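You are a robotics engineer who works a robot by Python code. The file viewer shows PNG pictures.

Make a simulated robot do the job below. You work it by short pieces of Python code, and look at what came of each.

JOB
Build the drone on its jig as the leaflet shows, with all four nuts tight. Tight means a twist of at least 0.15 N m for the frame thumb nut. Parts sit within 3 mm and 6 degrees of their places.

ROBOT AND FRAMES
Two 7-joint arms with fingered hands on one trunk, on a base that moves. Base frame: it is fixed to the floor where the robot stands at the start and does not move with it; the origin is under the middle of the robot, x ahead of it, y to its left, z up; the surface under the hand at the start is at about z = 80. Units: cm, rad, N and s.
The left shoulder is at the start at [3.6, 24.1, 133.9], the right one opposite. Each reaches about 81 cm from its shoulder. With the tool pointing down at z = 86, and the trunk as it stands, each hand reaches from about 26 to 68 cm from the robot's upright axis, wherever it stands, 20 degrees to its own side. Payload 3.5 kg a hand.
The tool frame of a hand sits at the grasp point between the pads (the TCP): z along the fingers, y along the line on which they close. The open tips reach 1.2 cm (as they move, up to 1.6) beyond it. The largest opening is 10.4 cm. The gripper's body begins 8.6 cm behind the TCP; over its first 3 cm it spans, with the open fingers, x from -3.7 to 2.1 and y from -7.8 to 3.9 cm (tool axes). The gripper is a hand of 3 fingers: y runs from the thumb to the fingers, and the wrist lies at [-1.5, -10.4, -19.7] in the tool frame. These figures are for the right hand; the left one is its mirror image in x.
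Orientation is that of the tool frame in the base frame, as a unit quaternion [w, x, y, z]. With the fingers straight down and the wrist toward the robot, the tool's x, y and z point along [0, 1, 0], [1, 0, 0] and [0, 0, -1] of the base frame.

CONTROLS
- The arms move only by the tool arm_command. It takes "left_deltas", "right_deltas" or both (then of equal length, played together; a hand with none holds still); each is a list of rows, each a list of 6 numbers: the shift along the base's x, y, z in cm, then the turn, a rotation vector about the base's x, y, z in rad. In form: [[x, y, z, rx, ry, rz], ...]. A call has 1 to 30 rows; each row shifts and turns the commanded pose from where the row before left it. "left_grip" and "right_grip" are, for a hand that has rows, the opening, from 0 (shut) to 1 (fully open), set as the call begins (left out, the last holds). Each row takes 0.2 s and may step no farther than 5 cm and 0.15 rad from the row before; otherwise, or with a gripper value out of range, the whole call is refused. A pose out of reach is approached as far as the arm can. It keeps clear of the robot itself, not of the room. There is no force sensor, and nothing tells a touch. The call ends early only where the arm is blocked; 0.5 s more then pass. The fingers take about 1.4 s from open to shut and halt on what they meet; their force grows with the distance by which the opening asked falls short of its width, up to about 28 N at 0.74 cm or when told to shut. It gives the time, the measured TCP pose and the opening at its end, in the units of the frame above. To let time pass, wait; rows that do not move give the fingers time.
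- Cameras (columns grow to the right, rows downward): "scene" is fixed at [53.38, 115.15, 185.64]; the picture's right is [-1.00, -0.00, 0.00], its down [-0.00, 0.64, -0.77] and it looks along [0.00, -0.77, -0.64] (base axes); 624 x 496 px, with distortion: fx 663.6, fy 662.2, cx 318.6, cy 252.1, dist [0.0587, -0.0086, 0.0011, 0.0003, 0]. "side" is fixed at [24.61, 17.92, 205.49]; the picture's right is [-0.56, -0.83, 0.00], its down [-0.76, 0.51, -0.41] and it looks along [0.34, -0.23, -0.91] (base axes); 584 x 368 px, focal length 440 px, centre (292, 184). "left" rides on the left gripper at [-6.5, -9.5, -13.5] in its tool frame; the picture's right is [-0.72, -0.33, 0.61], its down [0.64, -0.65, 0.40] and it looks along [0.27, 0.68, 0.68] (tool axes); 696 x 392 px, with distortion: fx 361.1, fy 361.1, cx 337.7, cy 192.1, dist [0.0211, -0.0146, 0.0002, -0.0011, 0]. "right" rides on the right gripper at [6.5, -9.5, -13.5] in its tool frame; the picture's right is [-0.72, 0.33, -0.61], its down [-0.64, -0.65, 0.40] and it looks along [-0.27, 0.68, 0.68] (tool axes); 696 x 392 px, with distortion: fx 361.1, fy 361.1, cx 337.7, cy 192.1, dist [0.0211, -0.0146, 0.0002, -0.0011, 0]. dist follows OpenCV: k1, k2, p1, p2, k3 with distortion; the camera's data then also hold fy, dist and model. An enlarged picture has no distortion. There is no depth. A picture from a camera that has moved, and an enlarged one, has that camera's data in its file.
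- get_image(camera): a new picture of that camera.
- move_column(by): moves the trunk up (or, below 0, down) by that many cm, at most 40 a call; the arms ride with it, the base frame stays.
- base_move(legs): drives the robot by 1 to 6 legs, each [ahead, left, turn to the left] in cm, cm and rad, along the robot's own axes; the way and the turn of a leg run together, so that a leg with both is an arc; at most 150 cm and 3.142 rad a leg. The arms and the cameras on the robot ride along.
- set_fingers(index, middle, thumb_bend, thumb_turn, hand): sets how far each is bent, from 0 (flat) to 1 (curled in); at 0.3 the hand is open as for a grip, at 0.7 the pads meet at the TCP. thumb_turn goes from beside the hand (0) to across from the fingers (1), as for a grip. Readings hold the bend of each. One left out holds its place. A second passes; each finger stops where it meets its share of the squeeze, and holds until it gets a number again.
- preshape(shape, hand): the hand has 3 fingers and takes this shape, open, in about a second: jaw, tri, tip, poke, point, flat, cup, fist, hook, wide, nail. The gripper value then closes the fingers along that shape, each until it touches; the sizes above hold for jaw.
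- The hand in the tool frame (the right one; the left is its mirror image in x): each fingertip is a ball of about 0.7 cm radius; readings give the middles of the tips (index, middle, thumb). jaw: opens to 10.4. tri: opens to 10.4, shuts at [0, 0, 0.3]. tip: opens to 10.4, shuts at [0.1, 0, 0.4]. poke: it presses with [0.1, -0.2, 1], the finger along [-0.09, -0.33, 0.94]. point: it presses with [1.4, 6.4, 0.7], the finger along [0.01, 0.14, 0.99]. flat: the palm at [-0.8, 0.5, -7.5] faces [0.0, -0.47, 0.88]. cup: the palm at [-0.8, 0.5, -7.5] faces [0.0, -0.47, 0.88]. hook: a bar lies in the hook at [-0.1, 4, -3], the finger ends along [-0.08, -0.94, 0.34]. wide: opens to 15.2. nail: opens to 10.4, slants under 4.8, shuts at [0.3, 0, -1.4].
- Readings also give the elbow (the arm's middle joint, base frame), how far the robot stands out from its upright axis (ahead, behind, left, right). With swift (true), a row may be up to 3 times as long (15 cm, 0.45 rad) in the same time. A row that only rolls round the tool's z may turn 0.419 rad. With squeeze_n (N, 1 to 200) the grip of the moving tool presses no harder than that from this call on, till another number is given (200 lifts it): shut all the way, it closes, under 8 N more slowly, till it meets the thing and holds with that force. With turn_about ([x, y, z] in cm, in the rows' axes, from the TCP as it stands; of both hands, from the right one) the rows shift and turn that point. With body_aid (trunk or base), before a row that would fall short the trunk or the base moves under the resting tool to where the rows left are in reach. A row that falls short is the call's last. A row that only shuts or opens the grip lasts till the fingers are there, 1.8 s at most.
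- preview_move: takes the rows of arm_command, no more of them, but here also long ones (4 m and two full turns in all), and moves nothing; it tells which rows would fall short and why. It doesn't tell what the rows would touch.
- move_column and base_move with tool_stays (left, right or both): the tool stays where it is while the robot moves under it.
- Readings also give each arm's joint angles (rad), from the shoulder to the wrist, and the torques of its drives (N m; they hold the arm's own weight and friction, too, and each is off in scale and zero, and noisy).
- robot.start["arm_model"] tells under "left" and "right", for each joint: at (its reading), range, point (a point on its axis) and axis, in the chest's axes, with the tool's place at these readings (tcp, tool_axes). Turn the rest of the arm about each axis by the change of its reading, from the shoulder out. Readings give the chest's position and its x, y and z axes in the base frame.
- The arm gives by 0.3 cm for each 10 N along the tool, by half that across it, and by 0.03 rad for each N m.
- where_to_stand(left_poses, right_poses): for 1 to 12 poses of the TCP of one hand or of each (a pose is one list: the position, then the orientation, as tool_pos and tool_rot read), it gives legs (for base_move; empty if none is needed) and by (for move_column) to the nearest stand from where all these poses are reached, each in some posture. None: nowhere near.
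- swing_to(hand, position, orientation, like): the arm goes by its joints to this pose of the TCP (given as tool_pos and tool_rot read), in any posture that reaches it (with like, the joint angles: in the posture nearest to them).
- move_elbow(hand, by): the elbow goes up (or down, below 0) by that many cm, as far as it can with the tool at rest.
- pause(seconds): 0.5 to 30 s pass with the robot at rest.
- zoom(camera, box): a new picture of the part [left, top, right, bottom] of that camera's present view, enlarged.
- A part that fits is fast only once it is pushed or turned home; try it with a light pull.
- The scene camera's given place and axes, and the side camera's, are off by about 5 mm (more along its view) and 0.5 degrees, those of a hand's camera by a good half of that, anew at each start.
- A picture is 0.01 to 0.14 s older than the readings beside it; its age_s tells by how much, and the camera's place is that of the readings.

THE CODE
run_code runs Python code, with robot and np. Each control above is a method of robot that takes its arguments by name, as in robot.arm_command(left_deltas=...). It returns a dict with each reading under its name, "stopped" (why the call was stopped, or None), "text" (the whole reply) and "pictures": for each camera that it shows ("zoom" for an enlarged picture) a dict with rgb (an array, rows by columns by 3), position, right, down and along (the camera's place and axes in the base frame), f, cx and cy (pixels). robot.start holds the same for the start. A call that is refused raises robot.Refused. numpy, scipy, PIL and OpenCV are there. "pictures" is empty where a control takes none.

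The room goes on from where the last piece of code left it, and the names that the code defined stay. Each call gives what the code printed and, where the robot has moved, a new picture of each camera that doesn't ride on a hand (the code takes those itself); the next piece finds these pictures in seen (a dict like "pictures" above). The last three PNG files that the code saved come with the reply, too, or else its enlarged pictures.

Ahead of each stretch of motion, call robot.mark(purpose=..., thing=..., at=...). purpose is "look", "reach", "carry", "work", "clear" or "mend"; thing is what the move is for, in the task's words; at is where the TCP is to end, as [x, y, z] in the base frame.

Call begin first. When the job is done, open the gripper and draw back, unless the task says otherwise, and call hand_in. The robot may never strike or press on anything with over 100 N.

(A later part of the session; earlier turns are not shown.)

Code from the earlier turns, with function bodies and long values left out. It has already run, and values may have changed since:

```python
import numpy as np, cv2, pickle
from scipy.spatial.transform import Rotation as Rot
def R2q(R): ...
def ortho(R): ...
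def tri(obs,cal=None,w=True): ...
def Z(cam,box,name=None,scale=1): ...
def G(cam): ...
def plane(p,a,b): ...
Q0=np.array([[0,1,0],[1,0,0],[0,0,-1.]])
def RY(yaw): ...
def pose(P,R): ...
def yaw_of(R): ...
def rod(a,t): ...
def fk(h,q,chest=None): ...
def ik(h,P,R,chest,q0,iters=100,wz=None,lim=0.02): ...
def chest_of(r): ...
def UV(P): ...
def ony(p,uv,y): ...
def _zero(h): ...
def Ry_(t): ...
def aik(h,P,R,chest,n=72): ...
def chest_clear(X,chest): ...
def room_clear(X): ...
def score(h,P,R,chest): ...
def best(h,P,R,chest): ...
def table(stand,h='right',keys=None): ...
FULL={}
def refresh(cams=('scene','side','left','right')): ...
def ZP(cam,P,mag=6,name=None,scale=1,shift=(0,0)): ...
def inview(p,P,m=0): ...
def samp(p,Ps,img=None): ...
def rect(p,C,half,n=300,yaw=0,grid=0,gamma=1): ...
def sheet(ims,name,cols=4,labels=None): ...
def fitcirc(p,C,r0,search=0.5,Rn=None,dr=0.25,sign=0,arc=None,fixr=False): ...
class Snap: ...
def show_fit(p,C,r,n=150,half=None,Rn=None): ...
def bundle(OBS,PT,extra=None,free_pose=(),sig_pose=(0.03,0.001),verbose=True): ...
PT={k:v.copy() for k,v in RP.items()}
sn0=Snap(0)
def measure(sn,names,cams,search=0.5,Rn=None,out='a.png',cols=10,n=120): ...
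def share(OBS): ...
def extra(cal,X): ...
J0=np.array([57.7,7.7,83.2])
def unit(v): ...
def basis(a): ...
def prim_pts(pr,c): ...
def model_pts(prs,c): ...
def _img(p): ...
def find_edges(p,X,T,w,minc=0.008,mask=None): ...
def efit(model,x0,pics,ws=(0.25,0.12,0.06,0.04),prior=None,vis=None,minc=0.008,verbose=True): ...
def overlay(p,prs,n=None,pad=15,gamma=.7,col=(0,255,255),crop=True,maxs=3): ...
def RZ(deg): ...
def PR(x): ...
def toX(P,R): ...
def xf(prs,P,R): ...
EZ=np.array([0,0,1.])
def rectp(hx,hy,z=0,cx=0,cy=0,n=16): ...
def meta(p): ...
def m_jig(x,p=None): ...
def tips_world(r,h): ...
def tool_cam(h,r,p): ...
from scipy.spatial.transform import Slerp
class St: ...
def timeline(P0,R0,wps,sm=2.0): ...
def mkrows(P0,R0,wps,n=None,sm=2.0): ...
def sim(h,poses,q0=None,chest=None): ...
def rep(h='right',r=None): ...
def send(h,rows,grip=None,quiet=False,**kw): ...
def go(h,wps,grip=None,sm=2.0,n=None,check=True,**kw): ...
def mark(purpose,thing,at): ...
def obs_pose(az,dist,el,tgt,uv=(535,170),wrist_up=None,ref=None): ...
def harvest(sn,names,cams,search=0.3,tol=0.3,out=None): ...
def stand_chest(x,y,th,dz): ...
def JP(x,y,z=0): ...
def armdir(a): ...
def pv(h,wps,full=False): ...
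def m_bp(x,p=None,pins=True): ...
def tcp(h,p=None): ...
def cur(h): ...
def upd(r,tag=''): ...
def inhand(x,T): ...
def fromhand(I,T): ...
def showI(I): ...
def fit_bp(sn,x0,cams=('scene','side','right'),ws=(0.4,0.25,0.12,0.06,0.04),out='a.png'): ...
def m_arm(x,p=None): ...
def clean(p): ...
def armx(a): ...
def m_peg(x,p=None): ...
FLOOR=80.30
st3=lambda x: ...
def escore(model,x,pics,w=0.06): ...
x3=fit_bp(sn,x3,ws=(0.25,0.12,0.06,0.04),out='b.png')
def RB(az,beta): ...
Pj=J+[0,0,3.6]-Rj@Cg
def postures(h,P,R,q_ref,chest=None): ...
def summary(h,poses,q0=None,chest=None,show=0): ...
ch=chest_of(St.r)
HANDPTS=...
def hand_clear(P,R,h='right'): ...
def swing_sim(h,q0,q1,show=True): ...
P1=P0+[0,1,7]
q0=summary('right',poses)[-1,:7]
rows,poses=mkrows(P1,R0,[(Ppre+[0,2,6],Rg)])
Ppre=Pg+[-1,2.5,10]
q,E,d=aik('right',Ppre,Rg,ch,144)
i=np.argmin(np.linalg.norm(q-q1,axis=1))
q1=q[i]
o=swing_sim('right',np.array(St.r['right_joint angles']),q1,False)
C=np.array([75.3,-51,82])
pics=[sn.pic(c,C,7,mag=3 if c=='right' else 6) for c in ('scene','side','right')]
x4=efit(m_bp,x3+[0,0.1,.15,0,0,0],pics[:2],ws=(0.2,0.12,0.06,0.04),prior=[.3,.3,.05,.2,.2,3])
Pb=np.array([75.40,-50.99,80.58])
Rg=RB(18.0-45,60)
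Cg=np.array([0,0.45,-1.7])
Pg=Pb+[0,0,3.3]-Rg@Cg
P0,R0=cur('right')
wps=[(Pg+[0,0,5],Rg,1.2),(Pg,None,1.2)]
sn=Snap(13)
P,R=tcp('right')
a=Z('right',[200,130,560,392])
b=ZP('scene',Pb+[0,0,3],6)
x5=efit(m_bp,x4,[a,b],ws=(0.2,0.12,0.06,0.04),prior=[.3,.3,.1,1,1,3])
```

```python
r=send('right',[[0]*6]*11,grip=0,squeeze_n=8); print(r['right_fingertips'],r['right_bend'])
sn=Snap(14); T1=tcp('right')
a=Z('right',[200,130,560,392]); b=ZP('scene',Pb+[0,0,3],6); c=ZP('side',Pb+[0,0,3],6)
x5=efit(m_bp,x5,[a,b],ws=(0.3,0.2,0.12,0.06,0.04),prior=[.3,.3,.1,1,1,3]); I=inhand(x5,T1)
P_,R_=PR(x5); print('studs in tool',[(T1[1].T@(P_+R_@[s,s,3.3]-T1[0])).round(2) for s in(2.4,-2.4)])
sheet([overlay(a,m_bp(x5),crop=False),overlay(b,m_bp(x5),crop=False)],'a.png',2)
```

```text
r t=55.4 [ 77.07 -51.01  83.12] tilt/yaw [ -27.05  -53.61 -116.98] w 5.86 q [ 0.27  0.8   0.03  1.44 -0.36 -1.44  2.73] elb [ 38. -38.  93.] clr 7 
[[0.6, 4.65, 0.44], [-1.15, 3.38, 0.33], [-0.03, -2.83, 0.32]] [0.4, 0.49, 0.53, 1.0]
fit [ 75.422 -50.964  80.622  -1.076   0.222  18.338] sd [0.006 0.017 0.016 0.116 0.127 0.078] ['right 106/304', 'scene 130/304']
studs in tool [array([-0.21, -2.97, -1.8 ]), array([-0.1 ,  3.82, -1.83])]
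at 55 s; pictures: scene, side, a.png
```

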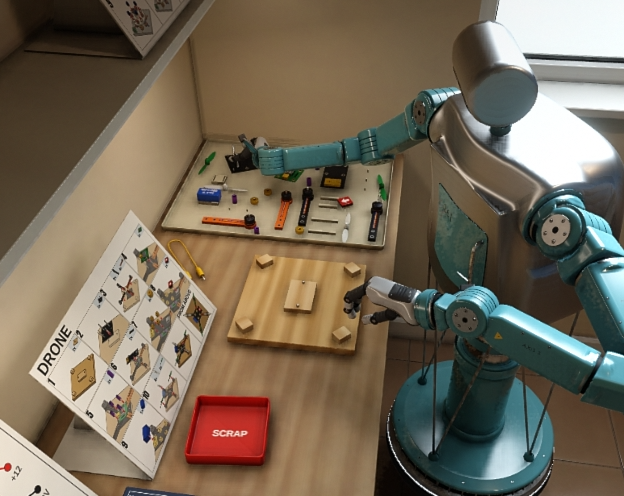

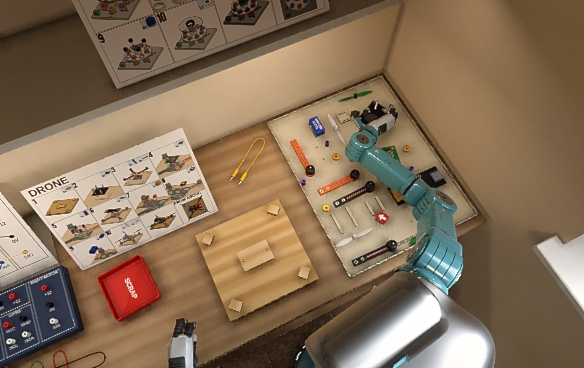

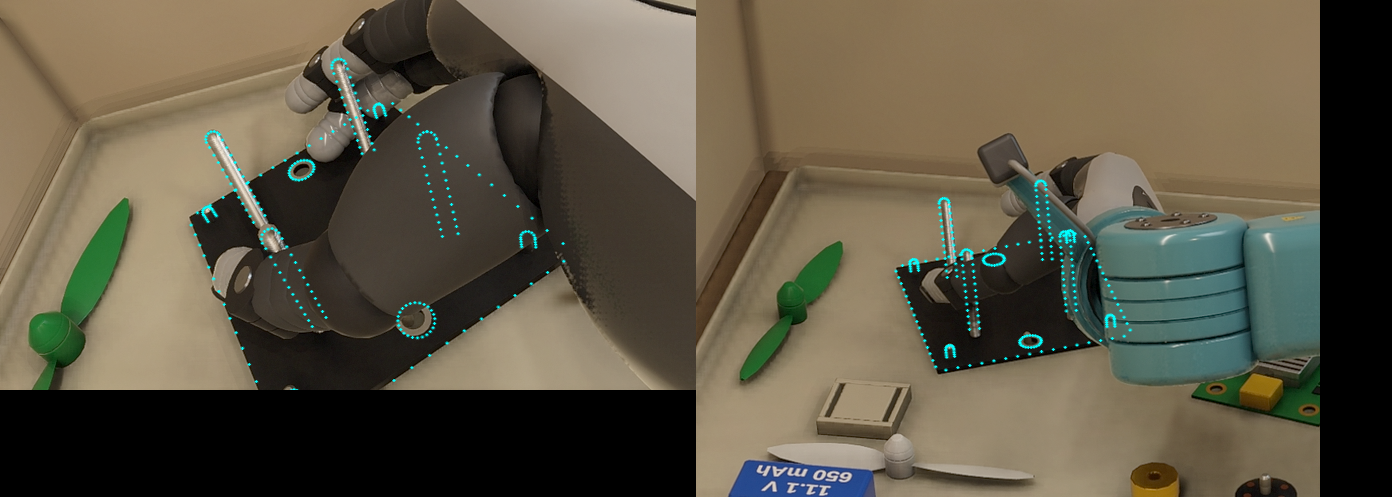

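```python
mark('carry','bottom plate',Pj)
r=send('right',[[0,0,z,0,0,0] for z in (.1,.2,.3,.4,.3,.2)]); print(r['right_fingertips'],r['right_bend'])
sn=Snap(15); T1=tcp('right')
a=Z('right',[200,130,560,392]); b=ZP('scene',Pb+[0,0,3],6); c=Z('right',[330,130,446,235])
x6=efit(m_bp,fromhand(I,T1),[a,b],ws=(0.5,0.3,0.2,0.12,0.06,0.04),prior=[.3,.3,.3,3,3,3]); I2=inhand(x6,T1); print(I[0],I2[0])
sheet([overlay(a,m_bp(x6),crop=False),overlay(b,m_bp(x6),crop=False),c['rgb']],'a.png',2)
```

```text
r t=57.0 [ 76.94 -51.18  84.62] tilt/yaw [ -27.05  -53.61 -116.98] w 5.65 q [ 0.26  0.82  0.06  1.48 -0.34 -1.47  2.7 ] elb [ 38. -39.  94.] clr 8 
[[0.71, 4.46, 0.41], [-1.15, 3.38, 0.33], [-0.05, -2.83, 0.29]] [0.41, 0.5, 0.53, 1.0]
fit [ 75.133 -51.038  81.981  -1.213   2.349  17.363] sd [0.006 0.015 0.017 0.122 0.116 0.091] ['right 111/304', 'scene 115/304']
[-3.013  0.477 -0.158] [-3.119  0.527 -0.188]
at 57 s; pictures: scene, side, a.png
```

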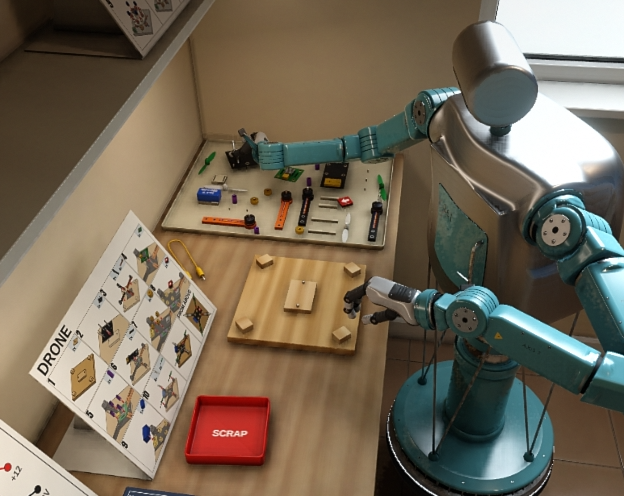

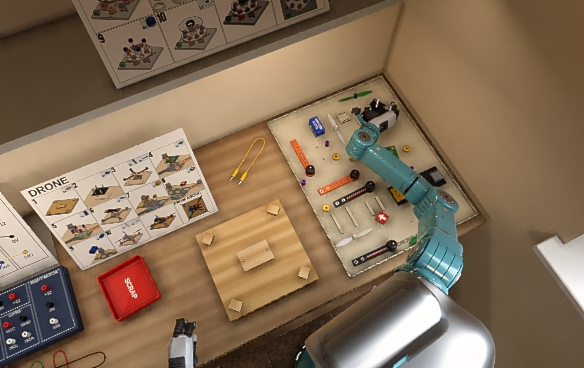

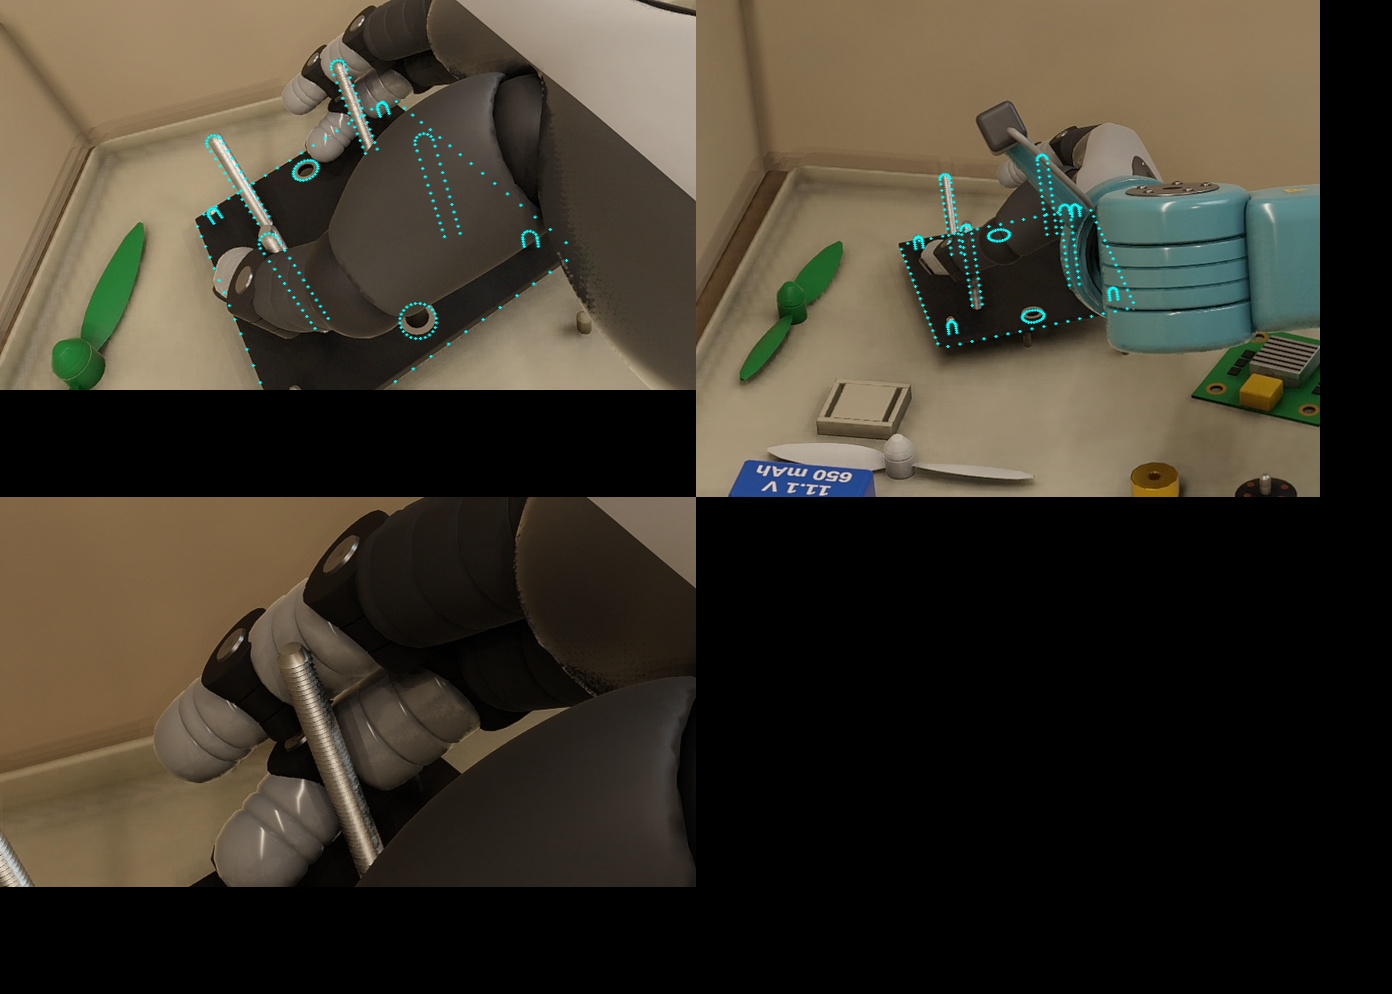

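```python
def m_jig(x,p=None):
    P,R=PR(x); o=rectp(3.0,4.6)
    for s in (1,-1): o+=[('cyl',(0,s*3.8,0.05),(0,s*3.8,.42),.28,5),('near',(0,s*3.8,0),EZ,.28,8),('dome',(0,s*3.8,.42),EZ,.28,8)]
    return xf(o,P,R)
xj=efit(m_jig,[57.6,8.1,83.15,0,0,-8.2],[sn0.pic(c,J0,6) for c in ('scene','side')]+[sn.pic(c,J0,6) for c in ('scene','side')],prior=[.5,.5,.5,0,0,2])
J=xj[:3].copy(); JYAW=xj[5]
def target_tcp(I,P,R): Rt=R@I[1].T; return P-Rt@I[0],Rt
Pj,Rj=target_tcp(I2,J+[0,0,0.3],RZ(JYAW+180))
P0,R0=cur('right'); Rm=Slerp([0,1],Rot.from_matrix([R0,Rj]))(.5).as_matrix()
wps=[(P0+[0,0,3],None,2),(P0+[1.5,4,8],None,3),((79,-20,94),Rm,4,.11),(Pj+[1,-2,6],Rj,4,.11),(Pj+[0,0,2],None,2)]
rows,poses=mkrows(P0,R0,wps); print(len(rows),toX(Pj,Rm@Q0.T)); summary('right',poses,show=4); pv('right',wps)
```

```text
fit [57.612  8.093 83.144  0.     0.    -8.356] sd [0.004 0.007 0.009 0.    0.    0.069] ['scene 90/116', 'side 90/116', 'scene 88/116', 'side 97/116']
33 [ 56.275   9.144  86.118  46.699 -37.746 -40.885]
minElbZ 94 roomElb 7.6 roomWr 7.6 chest 28.0 jm [1.2 1.2 1.6 0.4 1.1 0.3 0.3] err 0.000 maxstep 0.25 end [ 0.79  0.92 -0.93  1.93  1.67 -0.53  0.55] [ 46. -36.  98.]
[[ 76.9 -51.3  85.1   0.3   0.8   0.1   1.5  -0.3  -1.5   2.7  38.2 -38.8  93.6   0. ]
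 [ 78.3 -46.8  92.3   0.4   0.9   0.    1.7  -0.3  -1.7   2.5  40.5 -38.6  94.9   0. ]
 [ 78.6 -38.   93.1   0.2   0.9   0.1   1.9  -0.1  -1.5   2.4  37.3 -40.9  95.3   0. ]
 [ 78.8 -29.3  93.5   0.1   1.    0.1   2.1   0.1  -1.2   2.3  35.9 -42.9  97.    0. ]
 [ 78.7 -20.5  93.9   0.1   1.1   0.    2.    0.3  -0.8   2.1  37.3 -44.3 100.2   0. ]
 [ 72.4 -11.7  93.4   0.1   1.3  -0.1   2.1   0.6  -0.5   2.   38.  -45.9 104.5   0. ]
 [ 65.4  -3.   92.8   0.6   1.3  -0.7   2.1   1.2  -0.3   1.3  41.6 -44.5 106.1   0. ]
 [ 58.5   5.6  92.2   0.8   1.1  -0.9   2.    1.7  -0.5   0.6  45.7 -39.2 101.2   0. ]
 [ 56.3   9.1  88.1   0.8   0.9  -0.9   1.9   1.7  -0.5   0.6  46.3 -36.2  98.1   0. ]]
every row is in reach
at 57 s; pictures: scene, side, 348_zoom.png, 349_zoom.png
```

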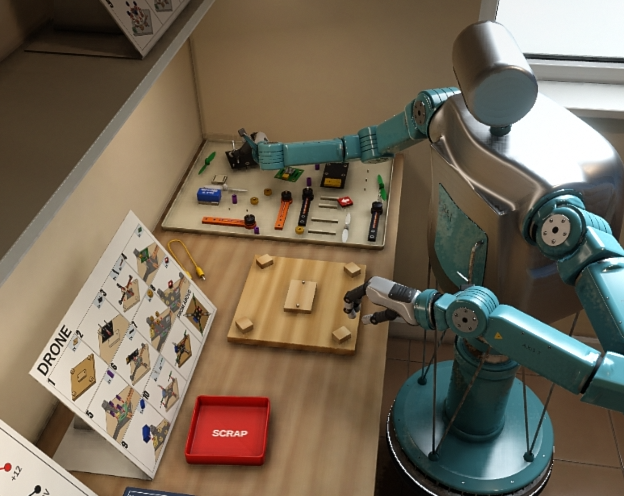

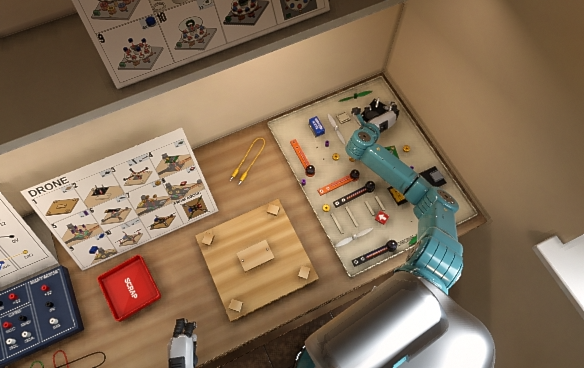

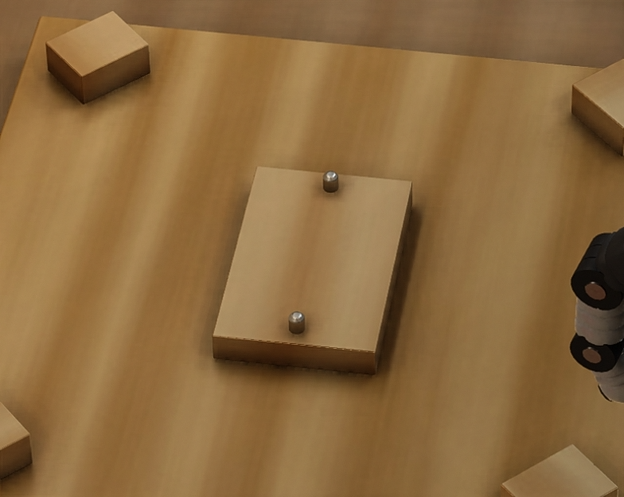

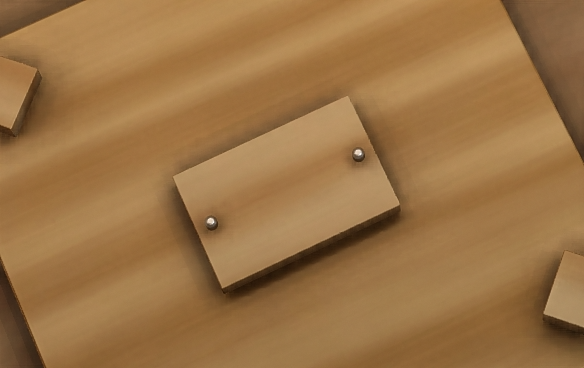

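```python
wps=[(P0+[0,0,3],None,2),(P0+[1.5,4,8],None,3),((79,-20,94),Rm,4,.132),(Pj+[1,-2,6],Rj,4,.132),(Pj+[0,0,2],None,2)]
go('right',wps,check=False); print(St.r['right_fingertips'])
sn=Snap(16); T1=tcp('right'); C=J+[0,0,3]
a=Z('right',[200,130,560,392]); b=ZP('scene',C,6); c=ZP('left',C,4); d=ZP('side',C,6)
x6=efit(m_bp,fromhand(I2,T1),[a,b,c,d],ws=(0.5,0.3,0.2,0.12,0.06,0.04),prior=[.3,.3,.3,3,3,3]); I3=inhand(x6,T1); print(I2[0],I3[0])
sheet([overlay(p,m_bp(x6)+m_jig(xj),(690,400),pad=30) for p in (a,b,c,d)],'a.png',2)
```

```text
r t=63.1 [56.41  9.31 88.2 ] tilt/yaw [48.3  38.08 35.74] w 5.84 q [ 0.74  0.88 -0.86  1.92  1.61 -0.59  0.58] elb [ 46. -35.  97.] clr 11 
[[0.6, 4.65, 0.46], [-1.19, 3.41, 0.27], [-0.14, -2.84, 0.38]]
fit [ 58.048   7.939  85.397  -4.661  -1.219 171.767] sd [0.003 0.004 0.005 0.052 0.063 0.039] ['right 68/304', 'scene 200/304', 'left 152/304', 'side 184/304']
[-3.119  0.527 -0.188] [-3.298  0.612 -0.443]
at 63 s; pictures: scene, side, a.png
```

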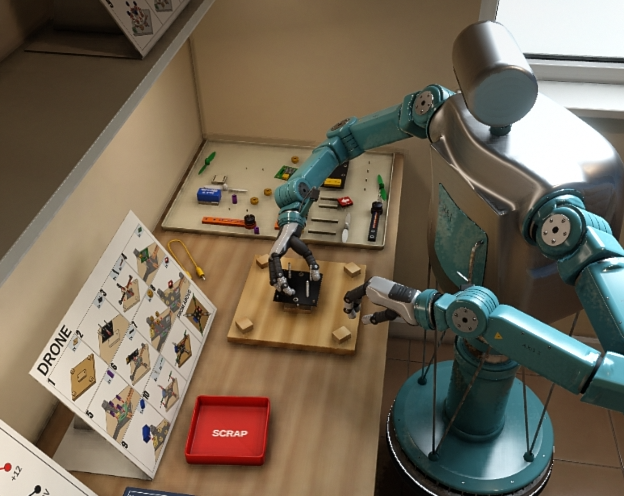

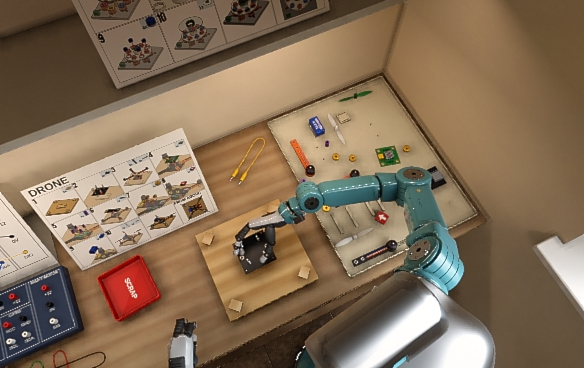

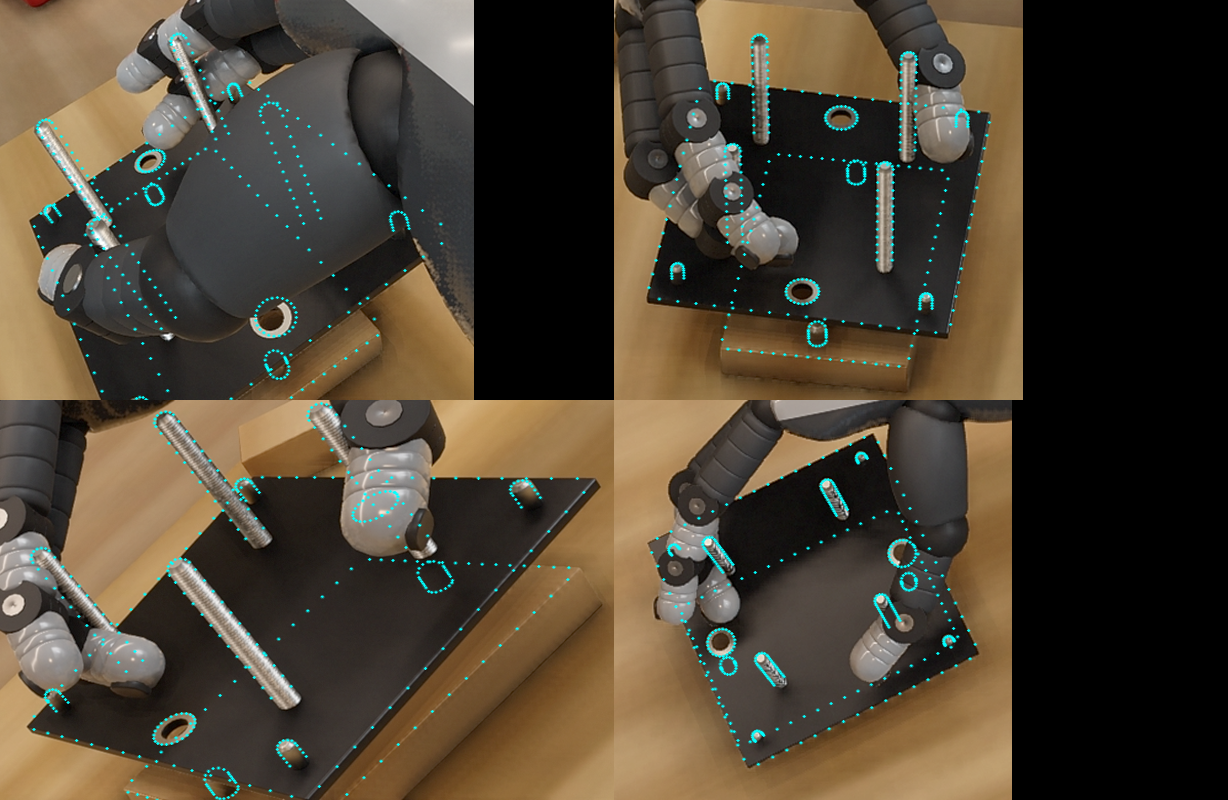

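```python
def corr(x,Pt,Rt,T):
    """TCP pose that takes the part from pose x to (Pt,Rt)"""
    return target_tcp(inhand(x,T),np.array(Pt,float),Rt)
def meas_bp(x0,ws=(0.3,0.2,0.12,0.06,0.04),out='a.png'):
    refresh(); C=PR(x0)[0]+[0,0,1]; pics=[ZP('scene',C,6),ZP('left',C,4),ZP('side',C,6)]
    x=efit(m_bp,x0,pics,ws=ws,prior=[.3,.3,.3,3,3,3])
    if out: sheet([overlay(p,m_bp(x)+m_jig(xj),(460,400),pad=20) for p in pics],out,3)
    return x
x6=efit(m_bp,x6,[b,c,d],ws=(0.12,0.06,0.04),prior=[.3,.3,.3,3,3,3]); I3=inhand(x6,T1)
Pt,Rt=corr(x6,J+[0,0,1.3],RZ(JYAW+180),T1)
go('right',[(Pt,Rt,0.5,0.04)],check=False)
T1=tcp('right'); print(T1[0]-Pt); x6=meas_bp(fromhand(I3,T1)); print('off',x6[:3]-J,x6[3:]-[0,0,JYAW+180])
```

```text
fit [ 58.052   7.931  85.389  -4.673  -1.223 171.728] sd [0.004 0.004 0.006 0.055 0.069 0.039] ['scene 214/304', 'left 163/304', 'side 161/304']
r t=64.4 [56.02  9.13 87.26] tilt/yaw [52.46 39.82 37.05] w 5.84 q [ 0.65  0.86 -0.82  1.88  1.78 -0.53  0.37] elb [ 44. -36.  96.] clr 10 
[-0.092  0.051 -0.029]
fit [ 57.522   8.063  84.42   -0.252  -0.18  171.868] sd [0.004 0.005 0.006 0.062 0.071 0.049] ['scene 209/304', 'left 114/304', 'side 119/304']
off [-0.09  -0.03   1.277] [-0.252 -0.18   0.223]
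at 64 s; pictures: scene, side, a.png
```

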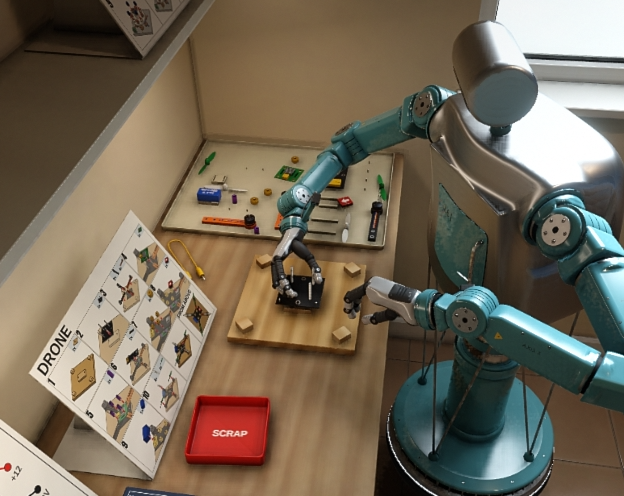

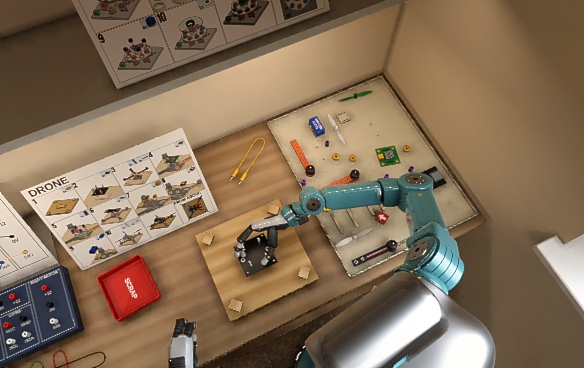

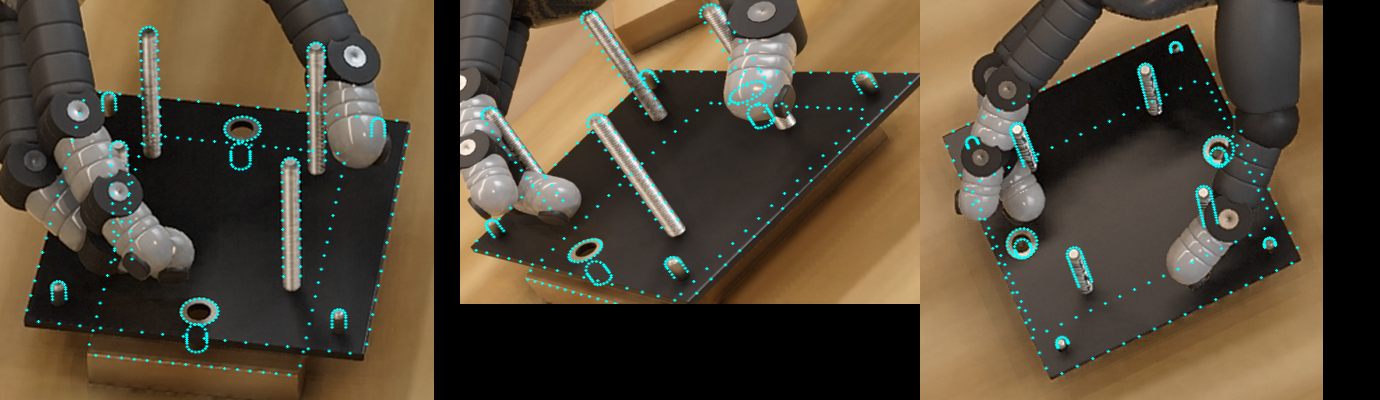

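```python
send('right',[[.07,.03,-.15,0,0,0],[.03,0,-.25,0,0,0],[0,0,-.25,0,0,0],[0,0,-.25,0,0,0],[0,0,-.2,0,0,0],[0,0,-.1,0,0,0]])
x6=meas_bp(np.r_[J+[0,0,.3],0,0,JYAW+180]); print('off',x6[:3]-J,x6[3:]-[0,0,JYAW+180],tcp('right')[0]-T1[0])
```

```text
r t=66.0 [56.16  9.33 86.12] tilt/yaw [52.49 39.75 37.11] w 5.68 q [ 0.63  0.84 -0.81  1.85  1.8  -0.54  0.32] elb [ 44. -36.  95.] clr 9 
fit [ 57.618   8.148  83.447   0.001  -0.065 171.312] sd [0.004 0.005 0.006 0.057 0.067 0.043] ['scene 219/304', 'left 116/304', 'side 195/304']
off [0.006 0.055 0.303] [ 0.001 -0.065 -0.332] [ 0.016  0.066 -1.084]
at 66 s; pictures: scene, side, a.png
```

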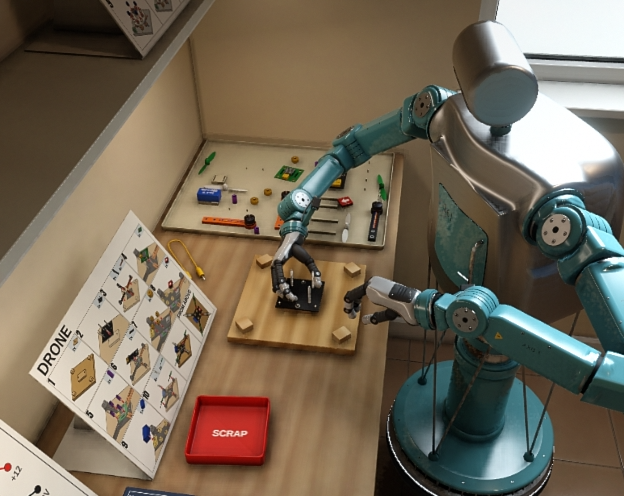

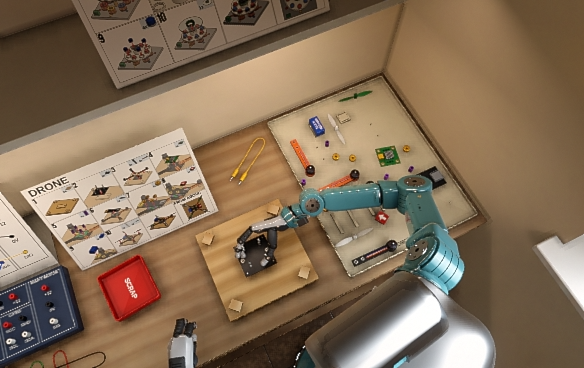

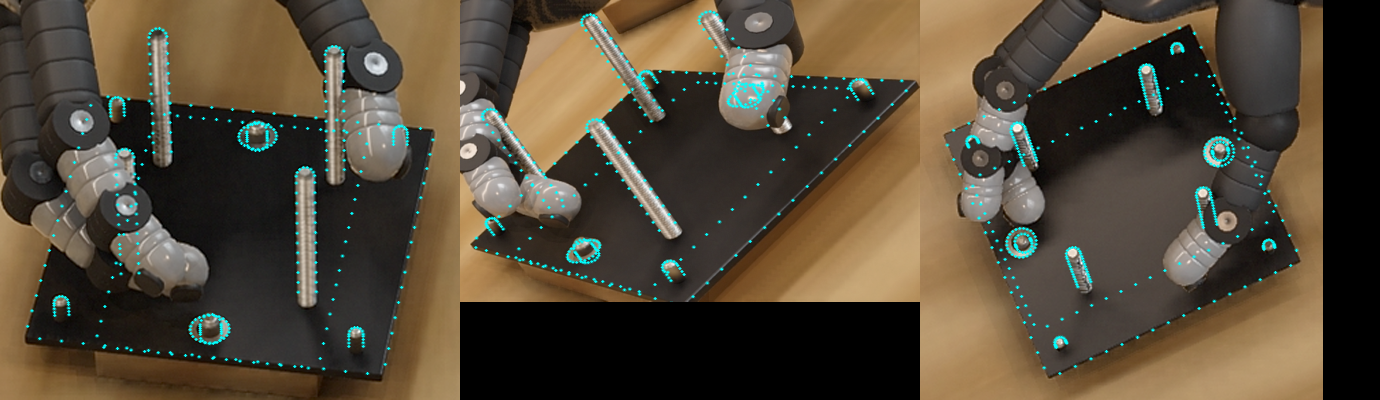

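```python
P0,R0=cur('right'); mark('clear','bottom plate',P0+[1,-2,7])
rows,_=mkrows(P0,R0,[(P0+[0,0,3.5],None,1.5),(P0+[1,-2,7],None,2.5)])
send('right',[[0]*6]*4+rows,grip=0.95)
sn=Snap(17); C=J+[0,0,2.5]
pics=[sn.pic('scene',C,7),sn.pic('side',C,7)]
xbp=efit(m_bp,np.r_[J+[0,0,.3],0,0,JYAW],pics,ws=(.12,.06,.04),prior=[.2,.2,.1,0,0,1]); print(xbp[:3]-J)
XA={}
ims=[]
for a in ('o1','o2','k1','k2'):
    x0=np.array(armx(a)); C=PT[a+'_h1']+armdir(a)*5.5+[0,0,1]
    pics=[clean(ZP(c,C,6)) for c in('scene','side')]+[clean(p) for c in('scene','side') for p in sn0.pics[c] if inview(p,C,60)][:2]
    XA[a]=efit(m_arm,x0,pics,ws=(0.25,0.12,0.06,0.04),prior=[.1,.1,.03,0,0,1.5]); ims.append(overlay(pics[0],m_arm(XA[a],pics[0]),(340,300)))
sheet(ims,'a.png',4)
```

```text
r t=69.6 [57.15  7.35 93.11] tilt/yaw [52.46 39.82 37.05] w 9.63 q [ 0.73  0.96 -0.75  1.97  1.81 -0.6   0.5 ] elb [ 45. -37.  99.] clr 13 
fit [57.618  8.167 83.461  0.     0.    -8.772] sd [0.003 0.005 0.008 0.    0.    0.048] ['scene 263/304', 'side 212/304']
[0.005 0.074 0.318]
fit [ 82.77  -22.436  81.175   0.      0.    171.488] sd [0.005 0.007 0.007 0.    0.    0.051] ['scene 179/198', 'side 164/198', 'scene 163/198', 'side 172/198']
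fit [ 63.763 -19.729  81.174   0.      0.    -97.561] sd [0.005 0.009 0.011 0.    0.    0.048] ['scene 57/206', 'side 19/206', 'scene 189/206', 'side 177/206']
fit [ 57.866 -21.274  81.162   0.      0.    -96.578] sd [0.005 0.007 0.009 0.    0.    0.054] ['scene 159/206', 'side 133/206', 'scene 177/206', 'side 150/206']
fit [ 40.221 -14.924  81.164   0.      0.    -99.963] sd [0.004 0.007 0.008 0.    0.    0.04 ] ['scene 167/206', 'side 172/206', 'scene 160/206', 'side 163/206']
at 70 s; pictures: scene, side, a.png
```

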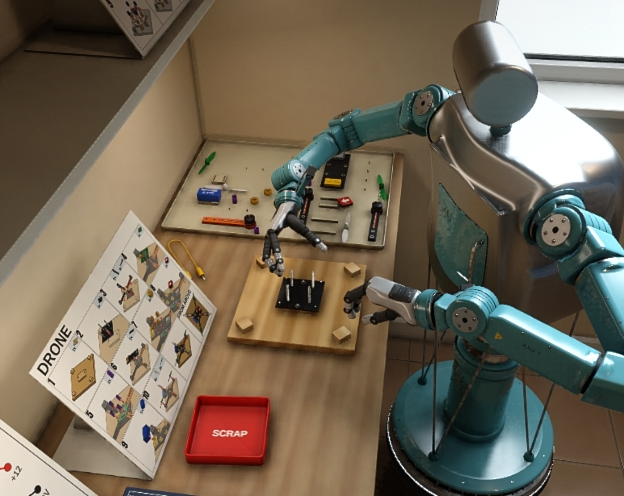

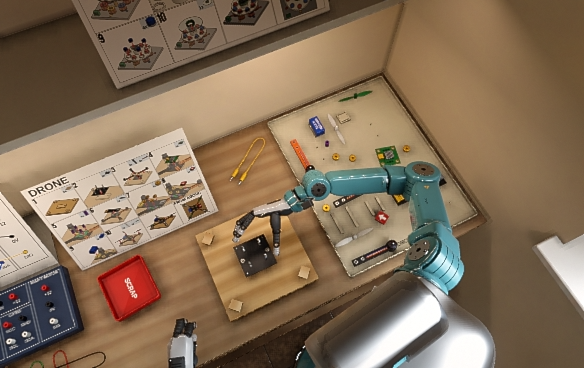

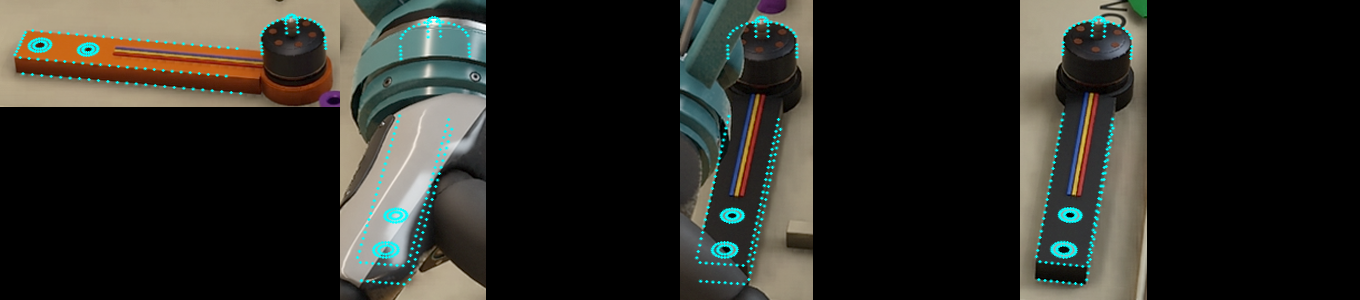

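```python
PB=xbp[:3].copy(); BY=xbp[5]
def BP(x,y,z=0): return PB+RZ(BY)@np.array([x,y,z],float)
def motor(x,z=0): P,R=PR(x); return P+R@[11.6,0,z]
def arm_target(sx,sy):
    return BP(2.4*sx,2.4*sy,0.9),RZ(BY+np.degrees(np.arctan2(sy,sx)))
def arm_grasp(a,delta):
    Rg=RY(XA[a][5]+180+delta); M=motor(XA[a]); M[2]=FLOOR+1.85
    return M-Rg@[-0.22,0.15,0.38],Rg
Pg,Rg=arm_grasp('o2',0)
P0,R0=cur('right'); wps=[(Pg+[0,3,10],Rg),(Pg+[0,0,3.5],None,2.5)]
Pt,Rt=target_tcp(inhand(XA['o2'],(Pg,Rg)),*arm_target(1,-1))
allw=wps+[(Pg,None),(Pg+[0,0,10],None),(Pt+[0,0,7],Rt),(Pt,None)]
summary('right',mkrows(P0,R0,allw)[1],show=3); pv('right',allw)
```

```text
minElbZ 99 roomElb 10.3 roomWr 14.2 chest 29.3 jm [1.6 0.7 1.8 0.5 0.4 0.2 1.5] err 0.000 maxstep 0.36 end [ 1.07  0.65 -0.66  1.36  1.59 -1.73 -1.34] [ 52. -28. 100.]
[[ 57.3   6.4  93.2   0.7   1.   -0.7   2.    1.8  -0.6   0.4  45.2 -38.   98.9   0. ]
 [ 58.5  -2.8  93.    0.7   1.2  -0.6   1.9   2.   -0.9   0.   43.6 -42.  103.    0. ]
 [ 59.9 -12.9  92.8   0.6   1.4  -0.5   1.9   2.1  -1.1  -0.4  41.3 -45.2 108.3   0. ]
 [ 61.3 -22.9  92.6   0.5   1.7  -0.5   1.8   2.3  -1.   -1.   38.4 -47.1 117.    0. ]
 [ 62.  -29.8  89.4   0.5   1.8  -0.7   1.7   2.4  -1.   -1.4  37.  -47.2 119.3   0. ]
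 [ 62.  -31.3  85.6   0.5   1.8  -0.8   1.7   2.4  -0.9  -1.5  37.5 -47.3 117.6   0. ]
 [ 62.8 -26.1  92.6   0.5   1.7  -0.4   1.7   2.2  -1.2  -1.3  38.8 -47.  115.8   0. ]
 [ 64.8 -13.7  92.7   0.9   1.   -0.4   1.6   1.8  -1.7  -1.1  48.1 -37.4 102.5   0. ]
 [ 66.4  -4.3  89.8   1.1   0.7  -0.6   1.4   1.6  -1.8  -1.3  52.5 -28.1 101.1   0. ]]
every row is in reach
at 70 s; pictures: scene, side
```

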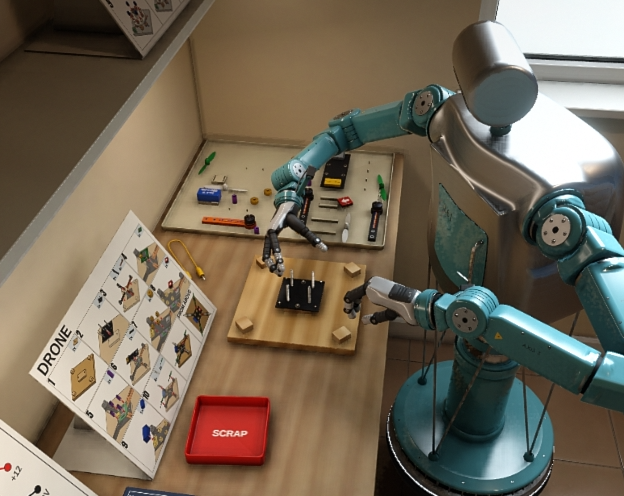

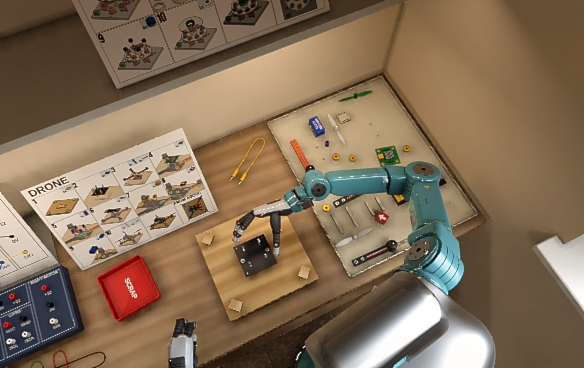

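```python
mark('reach','orange arm',Pg)
go('right',wps,grip=0.45,check=False); print(St.r['right_fingertips'])
def m_motor(x,p=None):
    P,R=PR(x); zm=1.72
    return xf([('far',(0,0,zm),EZ,1.39,20),('cyl',(0,0,zm-1.1),(0,0,zm-.1),1.39,6),('dome',(0,0,2.6),EZ,.25,8),('cyl',(0,0,zm+.3),(0,0,2.6),.25,3),('near',(0,0,-.9),EZ,1.55,16)],P,R)
sn=Snap(18); T=tcp('right'); M=motor(XA['o2'])
a=sn.pic('right',M+[0,0,1],3,mag=3)
xm=efit(m_motor,np.r_[M,0,0,0],[a],ws=(.3,.15,.08,.04),prior=[.3,.3,0,0,0,0]); print('hand-cam minus world',xm[:3]-M,'tool',T[1].T@(xm[:3]-M))
tw=T[0]+np.array(St.r['right_fingertips'])@T[1].T; prs=[('dome',t,[0,0,-1],.7,24,3.0) for t in tw]
b=ZP('scene',T[0]+[0,0,-1.5],6); c=ZP('side',T[0],6)
sheet([overlay(a,m_motor(xm)+prs,(460,400),crop=False),overlay(b,m_motor(xm)+prs,(460,400),pad=40),overlay(c,m_motor(xm)+prs,(460,400),pad=40)],'a.png',3)
```

```text
r t=73.1 [ 62.13 -31.03  85.76] tilt/yaw [ 0.    0.   82.32] w 4.72 q [ 0.55  1.75 -0.81  1.69  2.43 -0.93 -1.49] elb [ 38. -48. 117.] clr 10 
[[0.6, 3.02, 0.38], [-1.08, 3.07, 0.36], [0.06, -3.14, 0.35]]
fit [ 62.232 -31.223  81.174   0.      0.      0.   ] sd [0.006 0.007 0.    0.    0.    0.   ] ['right 46/62']
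hand-cam minus world [-0.004  0.006  0.   ] tool [0.005 0.005 0.   ]
at 73 s; pictures: scene, side, a.png
```

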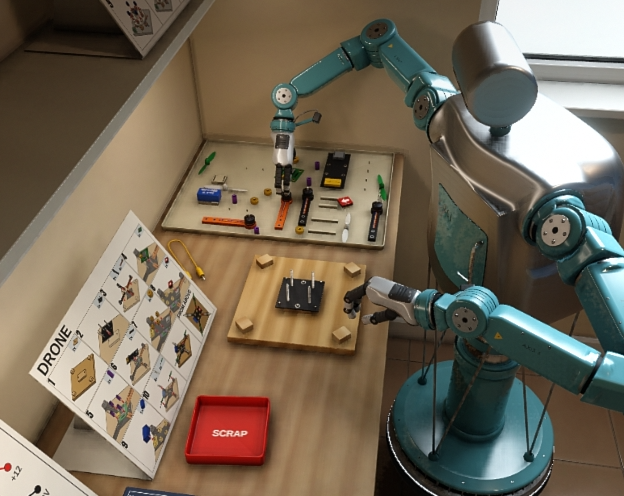

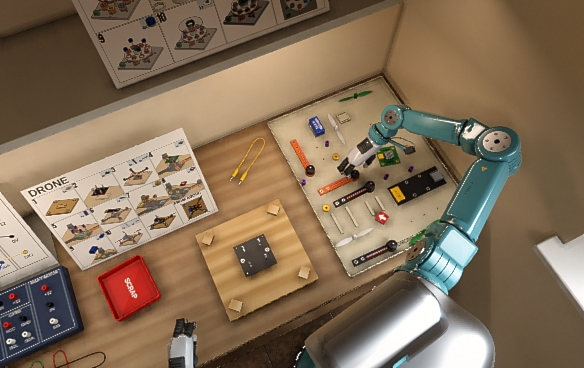

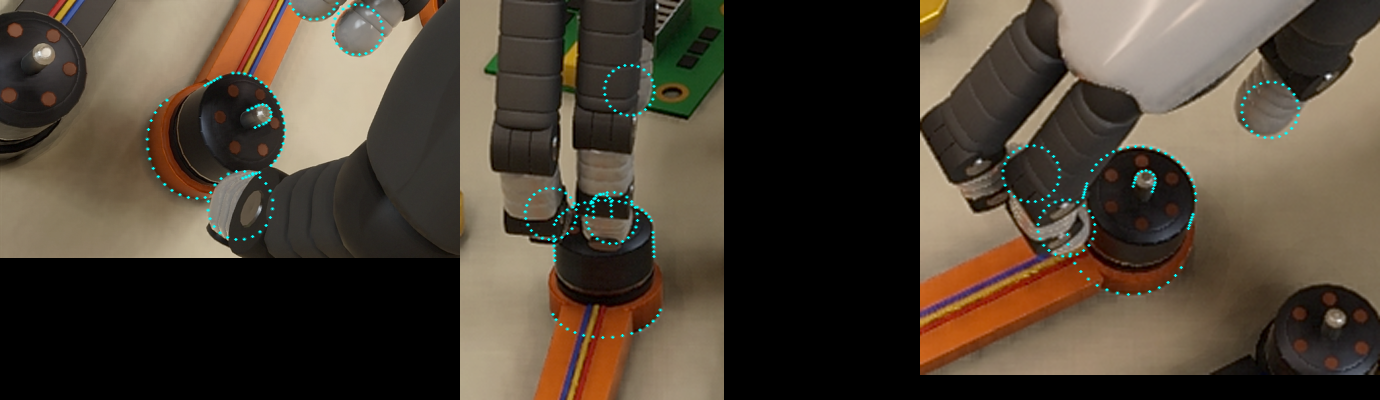

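```python
go('right',[(Pg,Rg,1.3)],check=False); T=tcp('right'); print('err',T[1].T@(T[0]-Pg))
r=send('right',[[0]*6]*7,grip=0,squeeze_n=15); print(r['right_fingertips'],r['right_bend'])
def meas_arm(x0,cams=('scene','side'),ws=(0.4,0.25,0.12,0.06,0.04),out='a.png',prior=(.3,.3,.3,3,3,3),extra=[],mags={}):
    refresh(); P,R=PR(x0); pics=[]
    for c in cams:
        if c=='right':
            pics.append(clean(ZP(c,P+R@[11.6,0,1],3)))
            if inview(FULL[c],P,5): pics.append(clean(ZP(c,P+R@[1.5,0,0],4)))
        elif c=='left':
            pics.append(clean(ZP(c,P+R@[2,0,0],6))); pics.append(clean(ZP(c,P+R@[9.5,0,.5],6)))
        else: pics.append(clean(ZP(c,P+R@[5.8,0,.5],6)))
    x=efit(m_arm,x0,pics,ws=ws,prior=list(prior))
    if out: sheet([overlay(p,m_arm(x,p)+extra,(345,330),pad=25) for p in pics],out,4)
    return x
x=meas_arm(XA['o2'],('scene','side','right'),out=None); T=tcp('right'); I=inhand(x,T); print('moved',x-XA['o2'])
mark('carry','orange arm',Pt)
r=send('right',[[0,0,z,0,0,0] for z in (.1,.3,.5,.4,.2)]); print(r['right_fingertips'])
T=tcp('right'); x=meas_arm(fromhand(I,T),('scene','side','right')); print(x-fromhand(I,T)); I=inhand(x,T)
```

```text
r t=74.4 [ 61.91 -31.45  82.76] tilt/yaw [-0.11  0.01 82.32] w 4.72 q [ 0.52  1.69 -0.84  1.65  2.42 -0.89 -1.54] elb [ 38. -47. 116.] clr 11 
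err [-0.028 -0.189 -0.24 ]
r t=77.2 [ 61.93 -31.45  82.77] tilt/yaw [-0.11  0.01 82.43] w 2.27 q [ 0.52  1.69 -0.84  1.65  2.42 -0.89 -1.54] elb [ 38. -47. 116.] clr 11 
[[0.59, 1.67, 0.38], [-1.06, 1.76, 0.28], [-0.02, -1.86, 0.11]] [0.63, 0.62, 0.61, 1.0]
fit [ 63.679 -19.985  81.227   0.279   0.359 -96.83 ] sd [0.006 0.007 0.009 0.104 0.315 0.064] ['scene 156/206', 'side 149/206', 'right 21/198', 'right 38/198']
moved [-0.084 -0.257  0.053  0.279  0.359  0.732]
r t=78.5 [ 62.13 -31.36  84.14] tilt/yaw [-0.11  0.01 82.32] w 2.27 q [ 0.54  1.72 -0.83  1.67  2.42 -0.91 -1.52] elb [ 38. -47. 116.] clr 10 
[[0.59, 1.67, 0.38], [-1.06, 1.76, 0.28], [-0.02, -1.86, 0.11]]
fit [ 63.881 -20.076  82.348  -1.499  -2.245 -97.645] sd [0.006 0.005 0.007 0.081 0.289 0.064] ['scene 150/206', 'side 163/206', 'right 31/198', 'right 32/198']
[ 0.336 -0.072 -0.157 -1.701 -2.639 -0.883]
at 79 s; pictures: scene, side, a.png
```

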